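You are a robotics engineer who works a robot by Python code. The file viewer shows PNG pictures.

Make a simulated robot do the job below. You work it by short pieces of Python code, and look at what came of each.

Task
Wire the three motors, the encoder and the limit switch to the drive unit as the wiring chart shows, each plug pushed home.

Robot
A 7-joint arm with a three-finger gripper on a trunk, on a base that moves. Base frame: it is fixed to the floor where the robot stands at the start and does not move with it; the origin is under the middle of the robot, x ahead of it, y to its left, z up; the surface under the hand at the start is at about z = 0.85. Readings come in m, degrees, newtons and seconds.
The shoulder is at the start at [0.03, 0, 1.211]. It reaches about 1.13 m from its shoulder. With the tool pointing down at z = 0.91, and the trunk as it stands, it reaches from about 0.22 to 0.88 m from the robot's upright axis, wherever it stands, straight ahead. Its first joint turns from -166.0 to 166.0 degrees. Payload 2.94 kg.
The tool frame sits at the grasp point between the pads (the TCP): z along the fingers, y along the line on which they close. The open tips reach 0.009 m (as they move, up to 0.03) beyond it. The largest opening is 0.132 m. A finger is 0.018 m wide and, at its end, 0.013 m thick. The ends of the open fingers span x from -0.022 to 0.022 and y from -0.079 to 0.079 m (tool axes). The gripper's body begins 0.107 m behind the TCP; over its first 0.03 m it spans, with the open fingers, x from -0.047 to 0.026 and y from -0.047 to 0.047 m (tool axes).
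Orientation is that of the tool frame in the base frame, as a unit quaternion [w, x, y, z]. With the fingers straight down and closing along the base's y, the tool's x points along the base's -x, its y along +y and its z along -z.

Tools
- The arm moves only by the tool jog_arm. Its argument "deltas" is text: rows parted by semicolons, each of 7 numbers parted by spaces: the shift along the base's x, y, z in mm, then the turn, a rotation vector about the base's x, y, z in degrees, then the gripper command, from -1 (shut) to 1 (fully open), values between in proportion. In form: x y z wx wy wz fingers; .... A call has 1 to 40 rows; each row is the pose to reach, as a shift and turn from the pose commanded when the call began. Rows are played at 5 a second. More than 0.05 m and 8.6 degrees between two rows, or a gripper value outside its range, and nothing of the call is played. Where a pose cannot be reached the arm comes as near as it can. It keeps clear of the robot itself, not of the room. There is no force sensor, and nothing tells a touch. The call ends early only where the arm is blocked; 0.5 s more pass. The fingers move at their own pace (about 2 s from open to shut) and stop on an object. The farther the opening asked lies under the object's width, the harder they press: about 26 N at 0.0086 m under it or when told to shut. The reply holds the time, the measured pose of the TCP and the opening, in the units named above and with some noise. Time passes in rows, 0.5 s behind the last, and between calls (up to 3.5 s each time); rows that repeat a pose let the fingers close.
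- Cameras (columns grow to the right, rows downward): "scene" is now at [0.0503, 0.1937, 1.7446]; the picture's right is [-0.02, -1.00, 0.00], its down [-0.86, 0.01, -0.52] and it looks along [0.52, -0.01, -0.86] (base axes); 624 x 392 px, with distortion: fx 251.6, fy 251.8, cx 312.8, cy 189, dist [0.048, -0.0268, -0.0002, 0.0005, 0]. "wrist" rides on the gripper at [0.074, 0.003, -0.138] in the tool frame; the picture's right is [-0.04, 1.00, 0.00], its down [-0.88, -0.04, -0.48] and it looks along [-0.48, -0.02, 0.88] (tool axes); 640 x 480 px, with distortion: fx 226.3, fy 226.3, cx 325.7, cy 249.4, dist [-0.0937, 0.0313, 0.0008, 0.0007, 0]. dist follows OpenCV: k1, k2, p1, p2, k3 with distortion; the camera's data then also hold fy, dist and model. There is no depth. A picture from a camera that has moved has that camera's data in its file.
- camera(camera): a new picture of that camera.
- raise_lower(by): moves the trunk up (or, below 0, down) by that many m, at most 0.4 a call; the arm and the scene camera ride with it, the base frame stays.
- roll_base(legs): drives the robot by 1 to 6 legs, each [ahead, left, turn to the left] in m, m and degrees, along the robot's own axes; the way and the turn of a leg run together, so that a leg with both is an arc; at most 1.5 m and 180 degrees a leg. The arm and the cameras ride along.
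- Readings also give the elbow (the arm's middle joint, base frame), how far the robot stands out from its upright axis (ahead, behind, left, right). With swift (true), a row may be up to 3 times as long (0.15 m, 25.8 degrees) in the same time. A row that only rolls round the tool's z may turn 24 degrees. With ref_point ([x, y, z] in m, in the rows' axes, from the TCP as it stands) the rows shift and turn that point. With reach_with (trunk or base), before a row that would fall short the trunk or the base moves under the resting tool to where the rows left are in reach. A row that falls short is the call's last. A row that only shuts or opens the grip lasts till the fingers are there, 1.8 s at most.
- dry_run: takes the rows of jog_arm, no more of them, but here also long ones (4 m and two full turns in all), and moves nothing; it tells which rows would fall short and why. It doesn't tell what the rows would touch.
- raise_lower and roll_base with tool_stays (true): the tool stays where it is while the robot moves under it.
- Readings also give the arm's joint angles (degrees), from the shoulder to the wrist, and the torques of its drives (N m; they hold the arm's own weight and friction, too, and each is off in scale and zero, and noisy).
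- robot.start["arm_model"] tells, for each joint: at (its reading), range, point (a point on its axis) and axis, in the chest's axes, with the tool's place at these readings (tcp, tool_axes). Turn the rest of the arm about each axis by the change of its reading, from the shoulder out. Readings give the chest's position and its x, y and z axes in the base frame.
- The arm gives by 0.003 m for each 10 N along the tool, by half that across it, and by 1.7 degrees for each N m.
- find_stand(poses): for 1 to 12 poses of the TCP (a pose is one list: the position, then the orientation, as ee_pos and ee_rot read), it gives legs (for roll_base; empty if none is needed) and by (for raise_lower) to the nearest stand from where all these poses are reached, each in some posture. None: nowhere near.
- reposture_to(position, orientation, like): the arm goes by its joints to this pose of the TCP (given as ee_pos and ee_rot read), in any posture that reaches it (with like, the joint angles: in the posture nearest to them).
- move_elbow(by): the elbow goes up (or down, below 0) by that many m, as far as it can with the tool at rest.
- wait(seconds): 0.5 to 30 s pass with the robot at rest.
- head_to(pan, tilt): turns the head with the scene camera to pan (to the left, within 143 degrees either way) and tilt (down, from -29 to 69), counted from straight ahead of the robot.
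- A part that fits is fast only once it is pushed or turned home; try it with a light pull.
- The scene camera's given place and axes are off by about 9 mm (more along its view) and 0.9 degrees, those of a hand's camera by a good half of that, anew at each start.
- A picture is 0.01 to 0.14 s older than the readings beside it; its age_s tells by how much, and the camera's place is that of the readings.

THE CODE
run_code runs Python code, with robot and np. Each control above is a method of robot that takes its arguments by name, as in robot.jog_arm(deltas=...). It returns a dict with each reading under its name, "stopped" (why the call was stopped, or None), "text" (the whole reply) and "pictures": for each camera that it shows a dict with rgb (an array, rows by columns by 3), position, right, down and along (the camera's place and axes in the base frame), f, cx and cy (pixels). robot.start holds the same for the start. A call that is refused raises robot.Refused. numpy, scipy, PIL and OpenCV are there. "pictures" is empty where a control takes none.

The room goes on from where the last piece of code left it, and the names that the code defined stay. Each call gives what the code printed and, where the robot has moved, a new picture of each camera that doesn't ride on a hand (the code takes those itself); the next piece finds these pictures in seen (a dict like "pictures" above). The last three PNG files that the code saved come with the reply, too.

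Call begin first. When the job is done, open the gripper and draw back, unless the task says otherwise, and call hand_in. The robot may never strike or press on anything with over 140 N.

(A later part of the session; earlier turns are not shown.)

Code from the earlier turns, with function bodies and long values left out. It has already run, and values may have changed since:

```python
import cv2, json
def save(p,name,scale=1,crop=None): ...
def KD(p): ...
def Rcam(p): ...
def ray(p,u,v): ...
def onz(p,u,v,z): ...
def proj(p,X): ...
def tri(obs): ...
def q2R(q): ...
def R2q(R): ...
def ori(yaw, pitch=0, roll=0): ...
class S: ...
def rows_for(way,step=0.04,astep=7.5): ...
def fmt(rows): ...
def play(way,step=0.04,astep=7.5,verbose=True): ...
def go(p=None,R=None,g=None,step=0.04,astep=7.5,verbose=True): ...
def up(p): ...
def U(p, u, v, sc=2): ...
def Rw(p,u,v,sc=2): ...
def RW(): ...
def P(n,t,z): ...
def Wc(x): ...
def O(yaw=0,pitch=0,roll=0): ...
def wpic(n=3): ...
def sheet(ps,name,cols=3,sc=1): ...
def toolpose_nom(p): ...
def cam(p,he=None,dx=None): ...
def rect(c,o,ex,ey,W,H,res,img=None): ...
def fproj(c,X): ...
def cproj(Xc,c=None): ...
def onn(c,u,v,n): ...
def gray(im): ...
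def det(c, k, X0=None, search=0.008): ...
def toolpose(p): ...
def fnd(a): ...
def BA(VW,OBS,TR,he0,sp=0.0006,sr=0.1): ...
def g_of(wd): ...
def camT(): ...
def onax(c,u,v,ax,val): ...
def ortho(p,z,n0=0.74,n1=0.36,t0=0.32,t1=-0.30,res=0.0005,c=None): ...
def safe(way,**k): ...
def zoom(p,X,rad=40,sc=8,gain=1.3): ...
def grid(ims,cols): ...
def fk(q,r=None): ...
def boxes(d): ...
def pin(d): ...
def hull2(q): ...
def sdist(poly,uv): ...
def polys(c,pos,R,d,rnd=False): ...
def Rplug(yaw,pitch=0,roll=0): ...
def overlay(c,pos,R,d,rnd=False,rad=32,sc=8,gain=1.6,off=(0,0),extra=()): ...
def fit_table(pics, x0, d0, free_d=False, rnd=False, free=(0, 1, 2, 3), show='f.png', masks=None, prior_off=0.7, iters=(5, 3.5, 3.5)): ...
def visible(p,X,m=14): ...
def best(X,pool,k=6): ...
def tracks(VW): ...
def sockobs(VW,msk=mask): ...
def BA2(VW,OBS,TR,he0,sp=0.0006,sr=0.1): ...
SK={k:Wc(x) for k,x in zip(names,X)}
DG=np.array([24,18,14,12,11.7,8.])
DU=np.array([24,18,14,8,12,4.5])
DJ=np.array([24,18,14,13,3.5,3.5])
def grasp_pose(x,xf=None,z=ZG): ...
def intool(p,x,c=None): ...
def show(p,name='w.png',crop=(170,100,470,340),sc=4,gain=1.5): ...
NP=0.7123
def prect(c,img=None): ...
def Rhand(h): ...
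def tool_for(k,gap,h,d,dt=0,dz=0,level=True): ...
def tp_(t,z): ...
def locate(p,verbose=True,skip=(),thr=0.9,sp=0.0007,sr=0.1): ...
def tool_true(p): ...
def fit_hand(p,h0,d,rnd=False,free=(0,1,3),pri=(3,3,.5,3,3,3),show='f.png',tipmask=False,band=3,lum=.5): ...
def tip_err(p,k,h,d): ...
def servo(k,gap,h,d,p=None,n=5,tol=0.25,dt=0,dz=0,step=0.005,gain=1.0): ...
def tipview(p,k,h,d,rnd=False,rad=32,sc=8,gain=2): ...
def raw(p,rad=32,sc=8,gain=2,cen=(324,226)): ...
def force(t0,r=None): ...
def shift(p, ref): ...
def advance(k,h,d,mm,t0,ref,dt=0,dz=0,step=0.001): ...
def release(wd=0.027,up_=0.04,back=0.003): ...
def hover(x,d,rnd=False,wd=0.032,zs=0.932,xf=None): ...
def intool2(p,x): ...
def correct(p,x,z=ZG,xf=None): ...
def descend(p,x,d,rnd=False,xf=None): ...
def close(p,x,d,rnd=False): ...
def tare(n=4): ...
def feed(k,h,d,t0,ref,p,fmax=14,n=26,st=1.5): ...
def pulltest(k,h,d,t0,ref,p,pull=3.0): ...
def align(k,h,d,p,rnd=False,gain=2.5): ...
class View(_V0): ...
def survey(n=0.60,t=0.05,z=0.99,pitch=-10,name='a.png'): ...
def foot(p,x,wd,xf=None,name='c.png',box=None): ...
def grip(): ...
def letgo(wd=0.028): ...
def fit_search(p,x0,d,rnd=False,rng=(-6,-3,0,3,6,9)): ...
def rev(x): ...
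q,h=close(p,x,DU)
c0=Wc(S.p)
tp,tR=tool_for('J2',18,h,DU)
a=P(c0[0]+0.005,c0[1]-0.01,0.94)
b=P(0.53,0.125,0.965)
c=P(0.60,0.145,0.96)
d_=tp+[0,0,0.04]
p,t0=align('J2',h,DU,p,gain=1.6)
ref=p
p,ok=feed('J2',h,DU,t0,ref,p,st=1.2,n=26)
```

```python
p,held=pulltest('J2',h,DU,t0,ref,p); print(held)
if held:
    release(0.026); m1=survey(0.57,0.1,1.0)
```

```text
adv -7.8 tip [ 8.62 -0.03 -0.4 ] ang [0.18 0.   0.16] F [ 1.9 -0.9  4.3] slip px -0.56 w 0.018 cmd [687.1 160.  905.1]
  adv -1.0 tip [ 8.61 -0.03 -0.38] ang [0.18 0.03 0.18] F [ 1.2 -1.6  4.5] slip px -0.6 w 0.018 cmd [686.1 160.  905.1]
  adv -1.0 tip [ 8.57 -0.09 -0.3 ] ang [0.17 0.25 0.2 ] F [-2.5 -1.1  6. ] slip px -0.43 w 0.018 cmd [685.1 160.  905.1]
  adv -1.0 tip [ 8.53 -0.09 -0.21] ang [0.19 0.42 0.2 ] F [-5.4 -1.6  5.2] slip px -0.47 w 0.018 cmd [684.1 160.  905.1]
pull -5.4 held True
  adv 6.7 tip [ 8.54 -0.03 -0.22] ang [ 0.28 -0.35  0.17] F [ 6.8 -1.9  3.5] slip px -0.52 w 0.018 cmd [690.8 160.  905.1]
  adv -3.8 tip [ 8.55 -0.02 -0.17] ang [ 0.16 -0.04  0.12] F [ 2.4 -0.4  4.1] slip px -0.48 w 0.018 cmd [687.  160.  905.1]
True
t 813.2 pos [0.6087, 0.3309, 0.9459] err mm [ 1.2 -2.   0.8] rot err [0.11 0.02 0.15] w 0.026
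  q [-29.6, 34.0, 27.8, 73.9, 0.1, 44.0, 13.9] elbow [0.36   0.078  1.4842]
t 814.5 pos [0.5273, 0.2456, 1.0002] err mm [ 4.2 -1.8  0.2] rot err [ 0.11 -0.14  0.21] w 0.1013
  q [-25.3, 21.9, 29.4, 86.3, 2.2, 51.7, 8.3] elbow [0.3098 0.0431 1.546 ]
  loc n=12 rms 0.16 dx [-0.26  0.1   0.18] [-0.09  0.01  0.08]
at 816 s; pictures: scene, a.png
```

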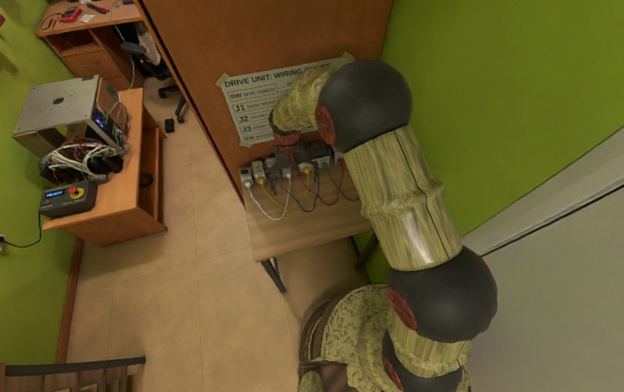

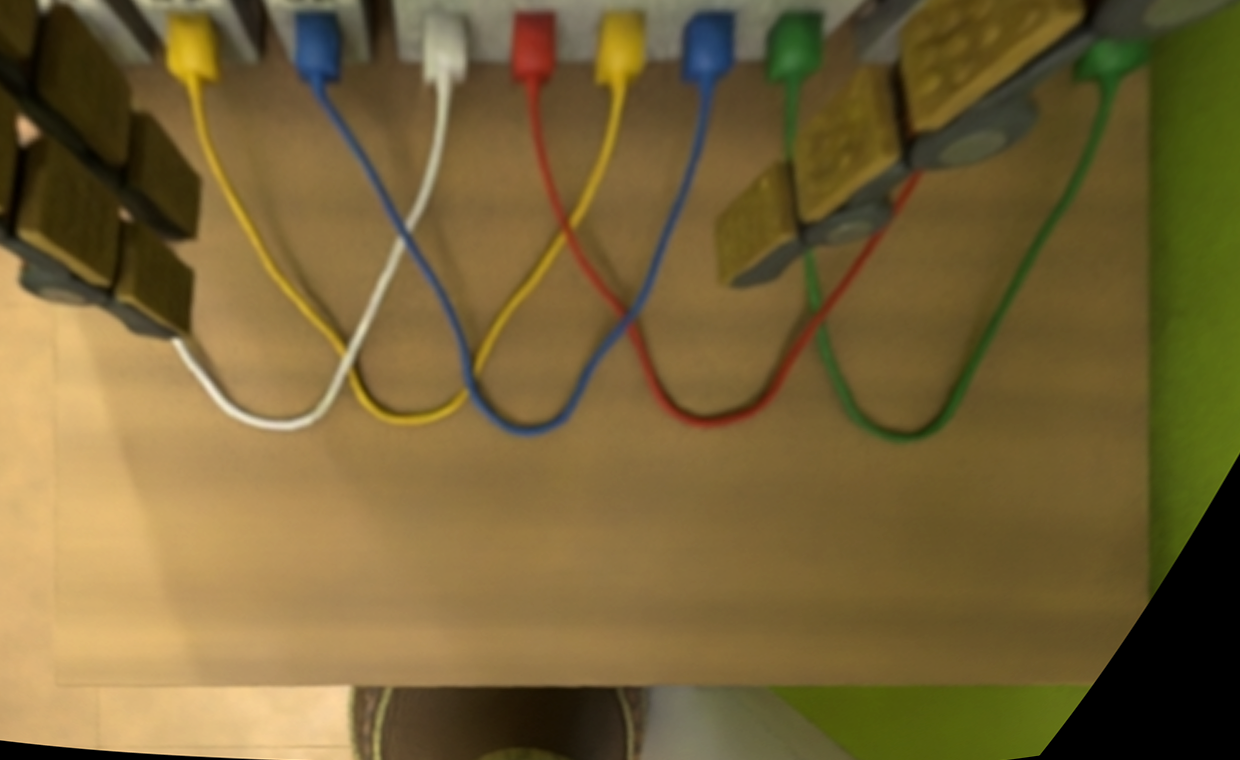

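```python
views={}
for t_ in (0.24,0.125,0.02,-0.095,-0.15):
    safe([(P(0.645,t_,0.975),O(0),1)],step=0.025); robot.wait(seconds=0.5)
    views[t_]=locate(wpic(2))
plan={'SW':(0.24,DJ,True),'J1':(0.24,DU,False),'J2':(0.125,DU,False),'LIM':(0.125,DJ,True),'X':(0.02,DU,False),'Y':(0.02,DU,False),'Z':(0.02,DU,False),'ENC':(-0.095,DG,False),'J3':(-0.095,DU,False),'EN':(-0.15,DG,False)}
ims=[]
for k,(t_,d,r) in plan.items():
    v=views[t_]
    x0=np.array([NP*1e3,SK[k][1]*1e3,SK[k][2]*1e3,0,0,0]); dd=np.array(d,float); dd[3]=0.1; dd[4]=3; dd[5]=3
    try:
        xx,_=fit_table([v],x0,dd,rnd=False,free=(0,1),prior_off=0.01,show=None,iters=(3.5,3))
        print(k,'gap mm',round(NP*1e3-xx[0],2),'dt',round(xx[1]-x0[1],2))
    except Exception as e: print(k,e); xx=x0
    im=overlay(v['cam'],P(*x0[:3]/1e3),Rplug(0,0,0),dd/1e3,False)
    ims.append(cv2.resize(np.array(im),(360,360)))
save(grid(ims,5),'a.png')
save(grid([views[0.24]['rgb'],views[0.125]['rgb'],views[0.02]['rgb'],views[-0.15]['rgb']],2),'b.png')
safe([(P(0.55,-0.05,1.03),O(0),1),(P(0.5,0.06,1.08),O(0),1)],step=0.03)
```

```text
t 818.3 pos [0.5632, 0.4001, 0.9758] err mm [ 4.8 -2.2  0.8] rot err [-0.13  0.1  -0.19] w 0.132
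  q [-36.9, 31.6, 27.1, 74.7, 0.0, 46.4, 21.6] elbow [0.3366 0.1149 1.5007]
  loc n=8 rms 0.08 dx [-0.07  0.34 -0.1 ] [-0.    0.    0.03] 
t 820.7 pos [0.592, 0.2882, 0.9769] err mm [ 3.2 -3.2  1.9] rot err [ 0.34  0.05 -0.08] w 0.132
  q [-27.1, 26.6, 29.5, 80.4, 0.4, 43.1, 11.5] elbow [0.3321 0.0545 1.5205]
  loc n=9 rms 0.09 dx [-0.79  0.63  0.13] [0.   0.02 0.04] 
t 823.1 pos [0.6205, 0.1878, 0.9768] err mm [ 3.8 -2.4  1.8] rot err [ 0.33  0.16 -0.08] w 0.132
  q [-17.5, 25.2, 30.3, 82.1, 0.4, 42.2, 1.9] elbow [0.3314 0.0034 1.5298]
  loc n=8 rms 0.10 dx [ 0.32  0.29 -0.09] [ 0.   -0.01  0.02] 
t 825.6 pos [0.6506, 0.0756, 0.978] err mm [ 3.5 -3.7  3. ] rot err [ 0.11  0.02 -0.19] w 0.132
  q [-6.8, 26.0, 29.9, 81.0, 0.3, 42.9, -8.6] elbow [ 0.3336 -0.056   1.5237]
  loc n=6 rms 0.08 dx [ 0.23 -0.24  0.15] [-0.01 -0.01  0.01] 
t 828.1 pos [0.6665, 0.0226, 0.9755] err mm [ 4.8 -3.6  0.5] rot err [ 0.1   0.13 -0.19] w 0.132
  q [-1.9, 27.6, 29.3, 79.2, 0.2, 43.7, -13.5] elbow [ 0.332  -0.0821  1.5172]
  loc n=5 rms 0.10 dx [ 0.03 -0.12  0.11] [-0.02 -0.    0.02] 
pose [712.47 267.89 880.06   0.     0.     0.  ] dims [24.  18.  14.   0.1  3.   3. ] rms 1.36 off [[0.0, -0.0]]
SW gap mm -0.17 dt -0.3
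pose [712.21 212.44 880.06   0.     0.     0.  ] dims [24.  18.  14.   0.1  3.   3. ] rms 1.6 off [[0.0, -0.0]]
J1 gap mm 0.09 dt -0.62
pose [712.03 155.63 880.06   0.     0.     0.  ] dims [24.  18.  14.   0.1  3.   3. ] rms 1.28 off [[-0.0, 0.0]]
J2 gap mm 0.27 dt -0.37
pose [713.24  97.76 880.05   0.     0.     0.  ] dims [24.  18.  14.   0.1  3.   3. ] rms 1.43 off [[-0.0, 0.0]]
LIM gap mm -0.94 dt -0.16
pose [711.85  57.6  880.06   0.     0.     0.  ] dims [24.  18.  14.   0.1  3.   3. ] rms 1.61 off [[-0.0, -0.0]]
X gap mm 0.45 dt -0.27
pose [711.8   17.56 880.06   0.     0.     0.  ] dims [24.  18.  14.   0.1  3.   3. ] rms 1.28 off [[-0.0, -0.0]]
Y gap mm 0.5 dt -0.3
pose [711.84 -22.37 880.06   0.     0.     0.  ] dims [24.  18.  14.   0.1  3.   3. ] rms 1.35 off [[-0.0, -0.0]]
Z gap mm 0.46 dt -0.13
pose [711.47 -62.33 880.07   0.     0.     0.  ] dims [24.  18.  14.   0.1  3.   3. ] rms 1.46 off [[-0.0, -0.0]]
ENC gap mm 0.83 dt -0.15
pose [ 711.92 -133.02  880.05    0.      0.      0.  ] dims [24.  18.  14.   0.1  3.   3. ] rms 1.63 off [[-0.0, -0.0]]
J3 gap mm 0.38 dt -0.77
pose [ 712.13 -208.    880.05    0.      0.      0.  ] dims [24.  18.  14.   0.1  3.   3. ] rms 1.03 off [[-0.0, 0.0]]
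EN gap mm 0.17 dt -0.66
t 831.6 pos [0.4694, 0.1873, 1.0814] err mm [ 3.2 -3.   1.4] rot err [ 0.02 -0.11 -0.19] w 0.132
  q [-23.0, 0.8, 32.1, 103.9, -0.1, 42.9, 7.8] elbow [0.1855 0.013  1.6237]
at 832 s; pictures: scene, a.png, b.png
```

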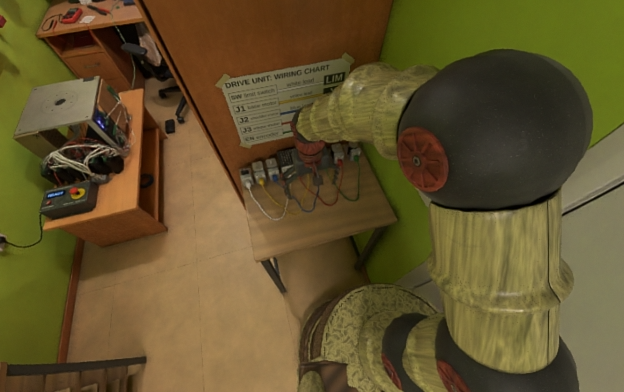

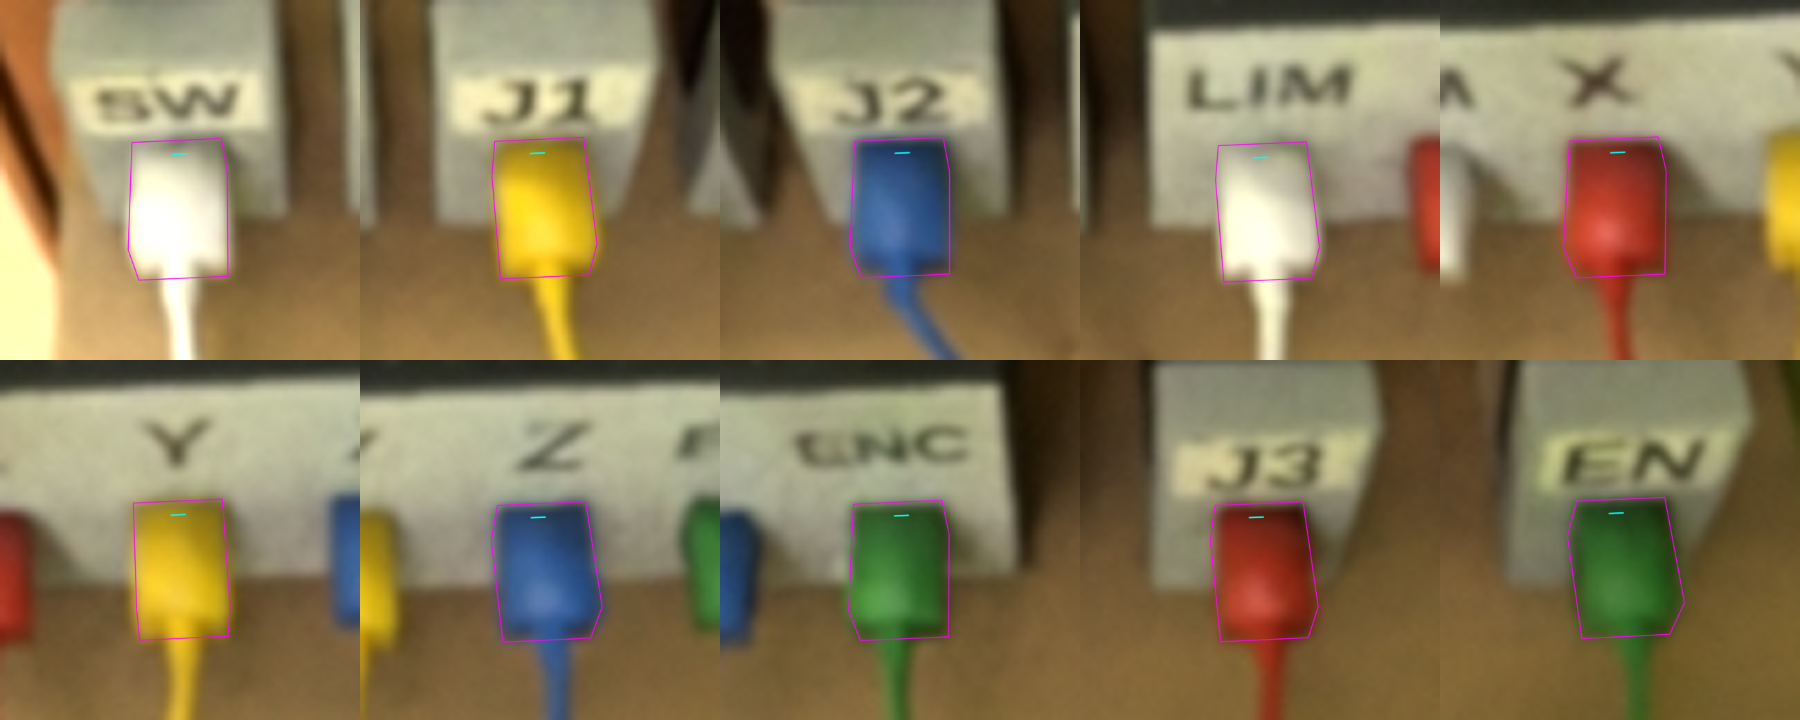

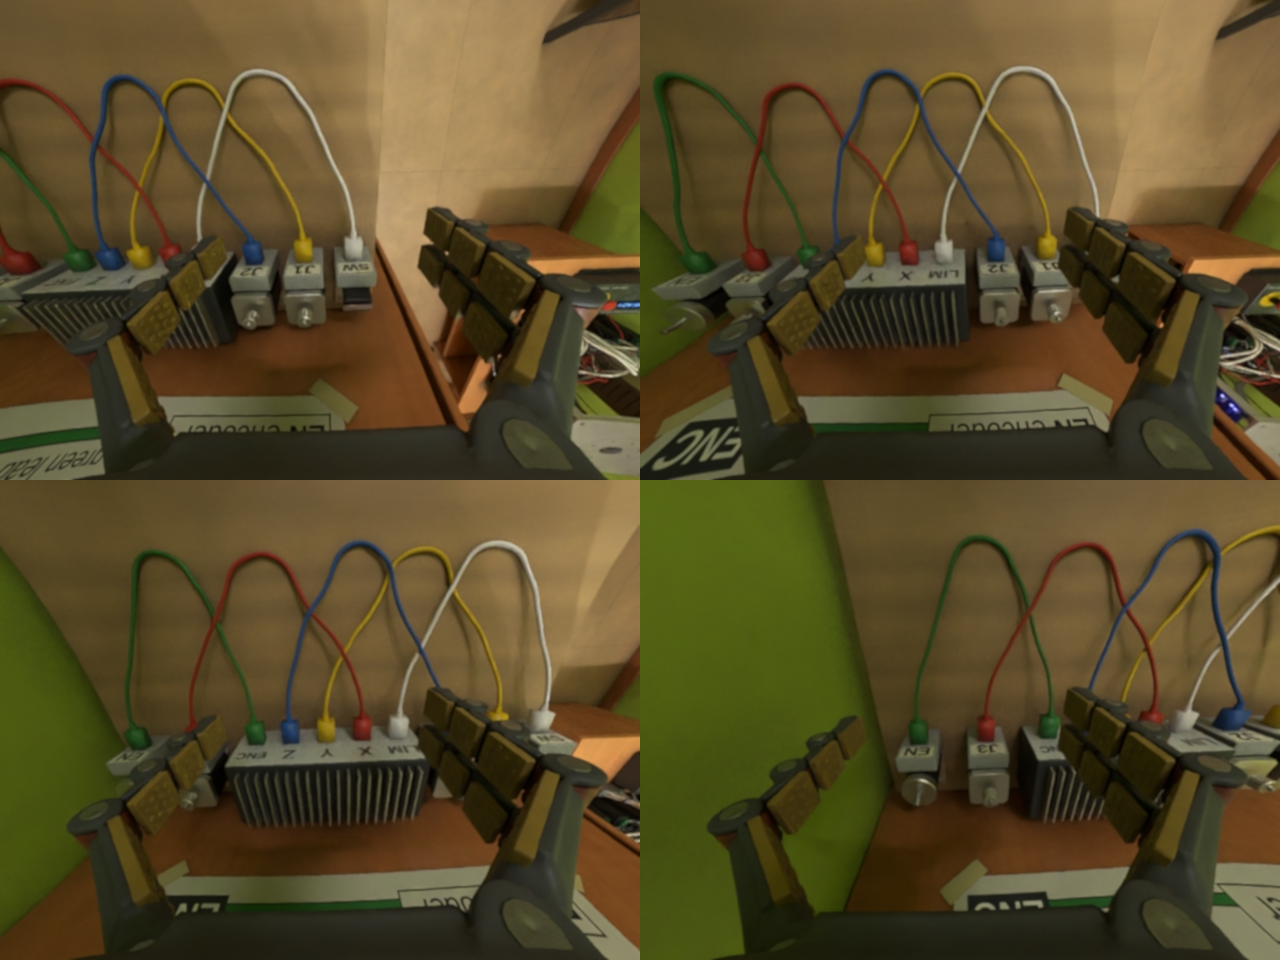

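```python
sg=1 if (O(0,20).apply([0,0,1])@(P(1,0,0)-P(0,0,0)))>0 else -1
safe([(P(0.56,0.06,1.10),O(0,sg*35),1)],step=0.02); robot.wait(seconds=0.5)
v=wpic(2); save(np.ascontiguousarray(v['rgb'][::-1,::-1]),'a.png',2)
safe([(P(0.48,0.06,1.10),O(0),1)],step=0.02); robot.wait(seconds=1)
```

```text
t 833.6 pos [0.5275, 0.2019, 1.1006] err mm [ 3.4 -4.3  0.6] rot err [0.05 0.15 0.08] w 0.132
  q [-24.7, -22.1, 56.2, 104.2, -37.0, 8.8, 44.4] elbow [0.1048 0.0029 1.604 ]
t 835.9 pos [0.4523, 0.1817, 1.1012] err mm [ 5.3 -3.3  1.2] rot err [ 0.02 -0.11  0.15] w 0.132
  q [-23.3, 0.3, 25.6, 110.5, 0.0, 43.1, 7.7] elbow [0.1656 0.0126 1.6444]
at 837 s; pictures: scene, a.png
```

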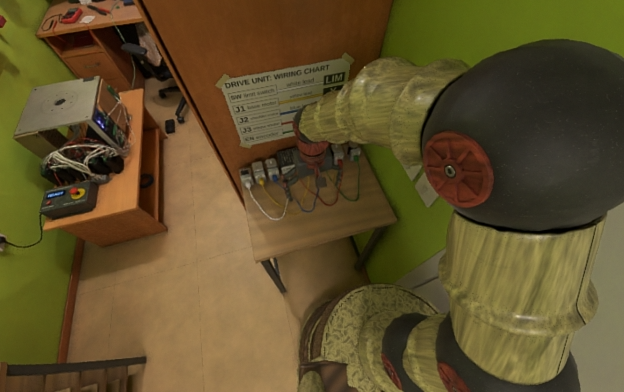

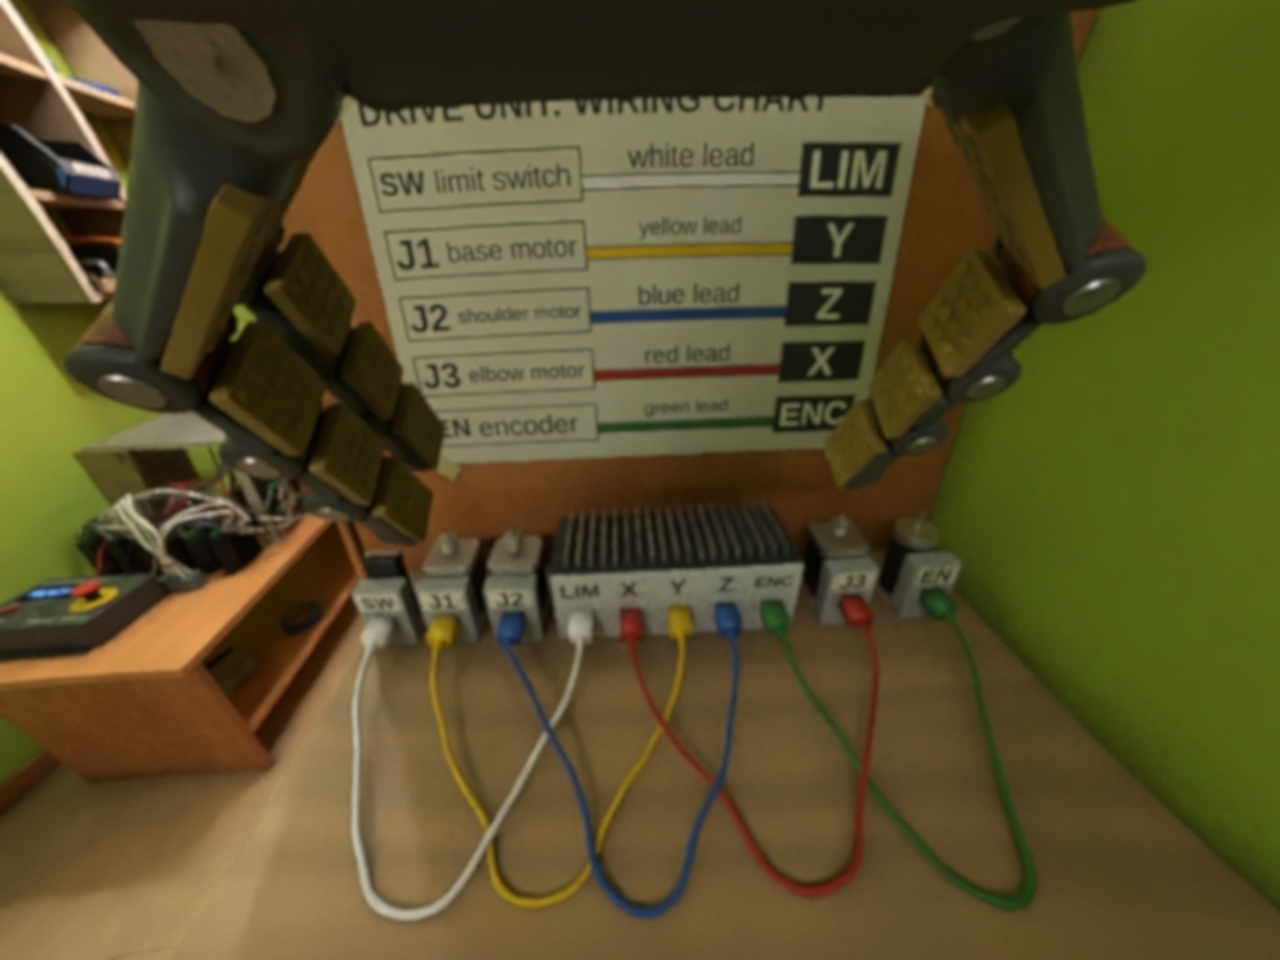

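Request:
hand_in()

```text
Handed in.
```

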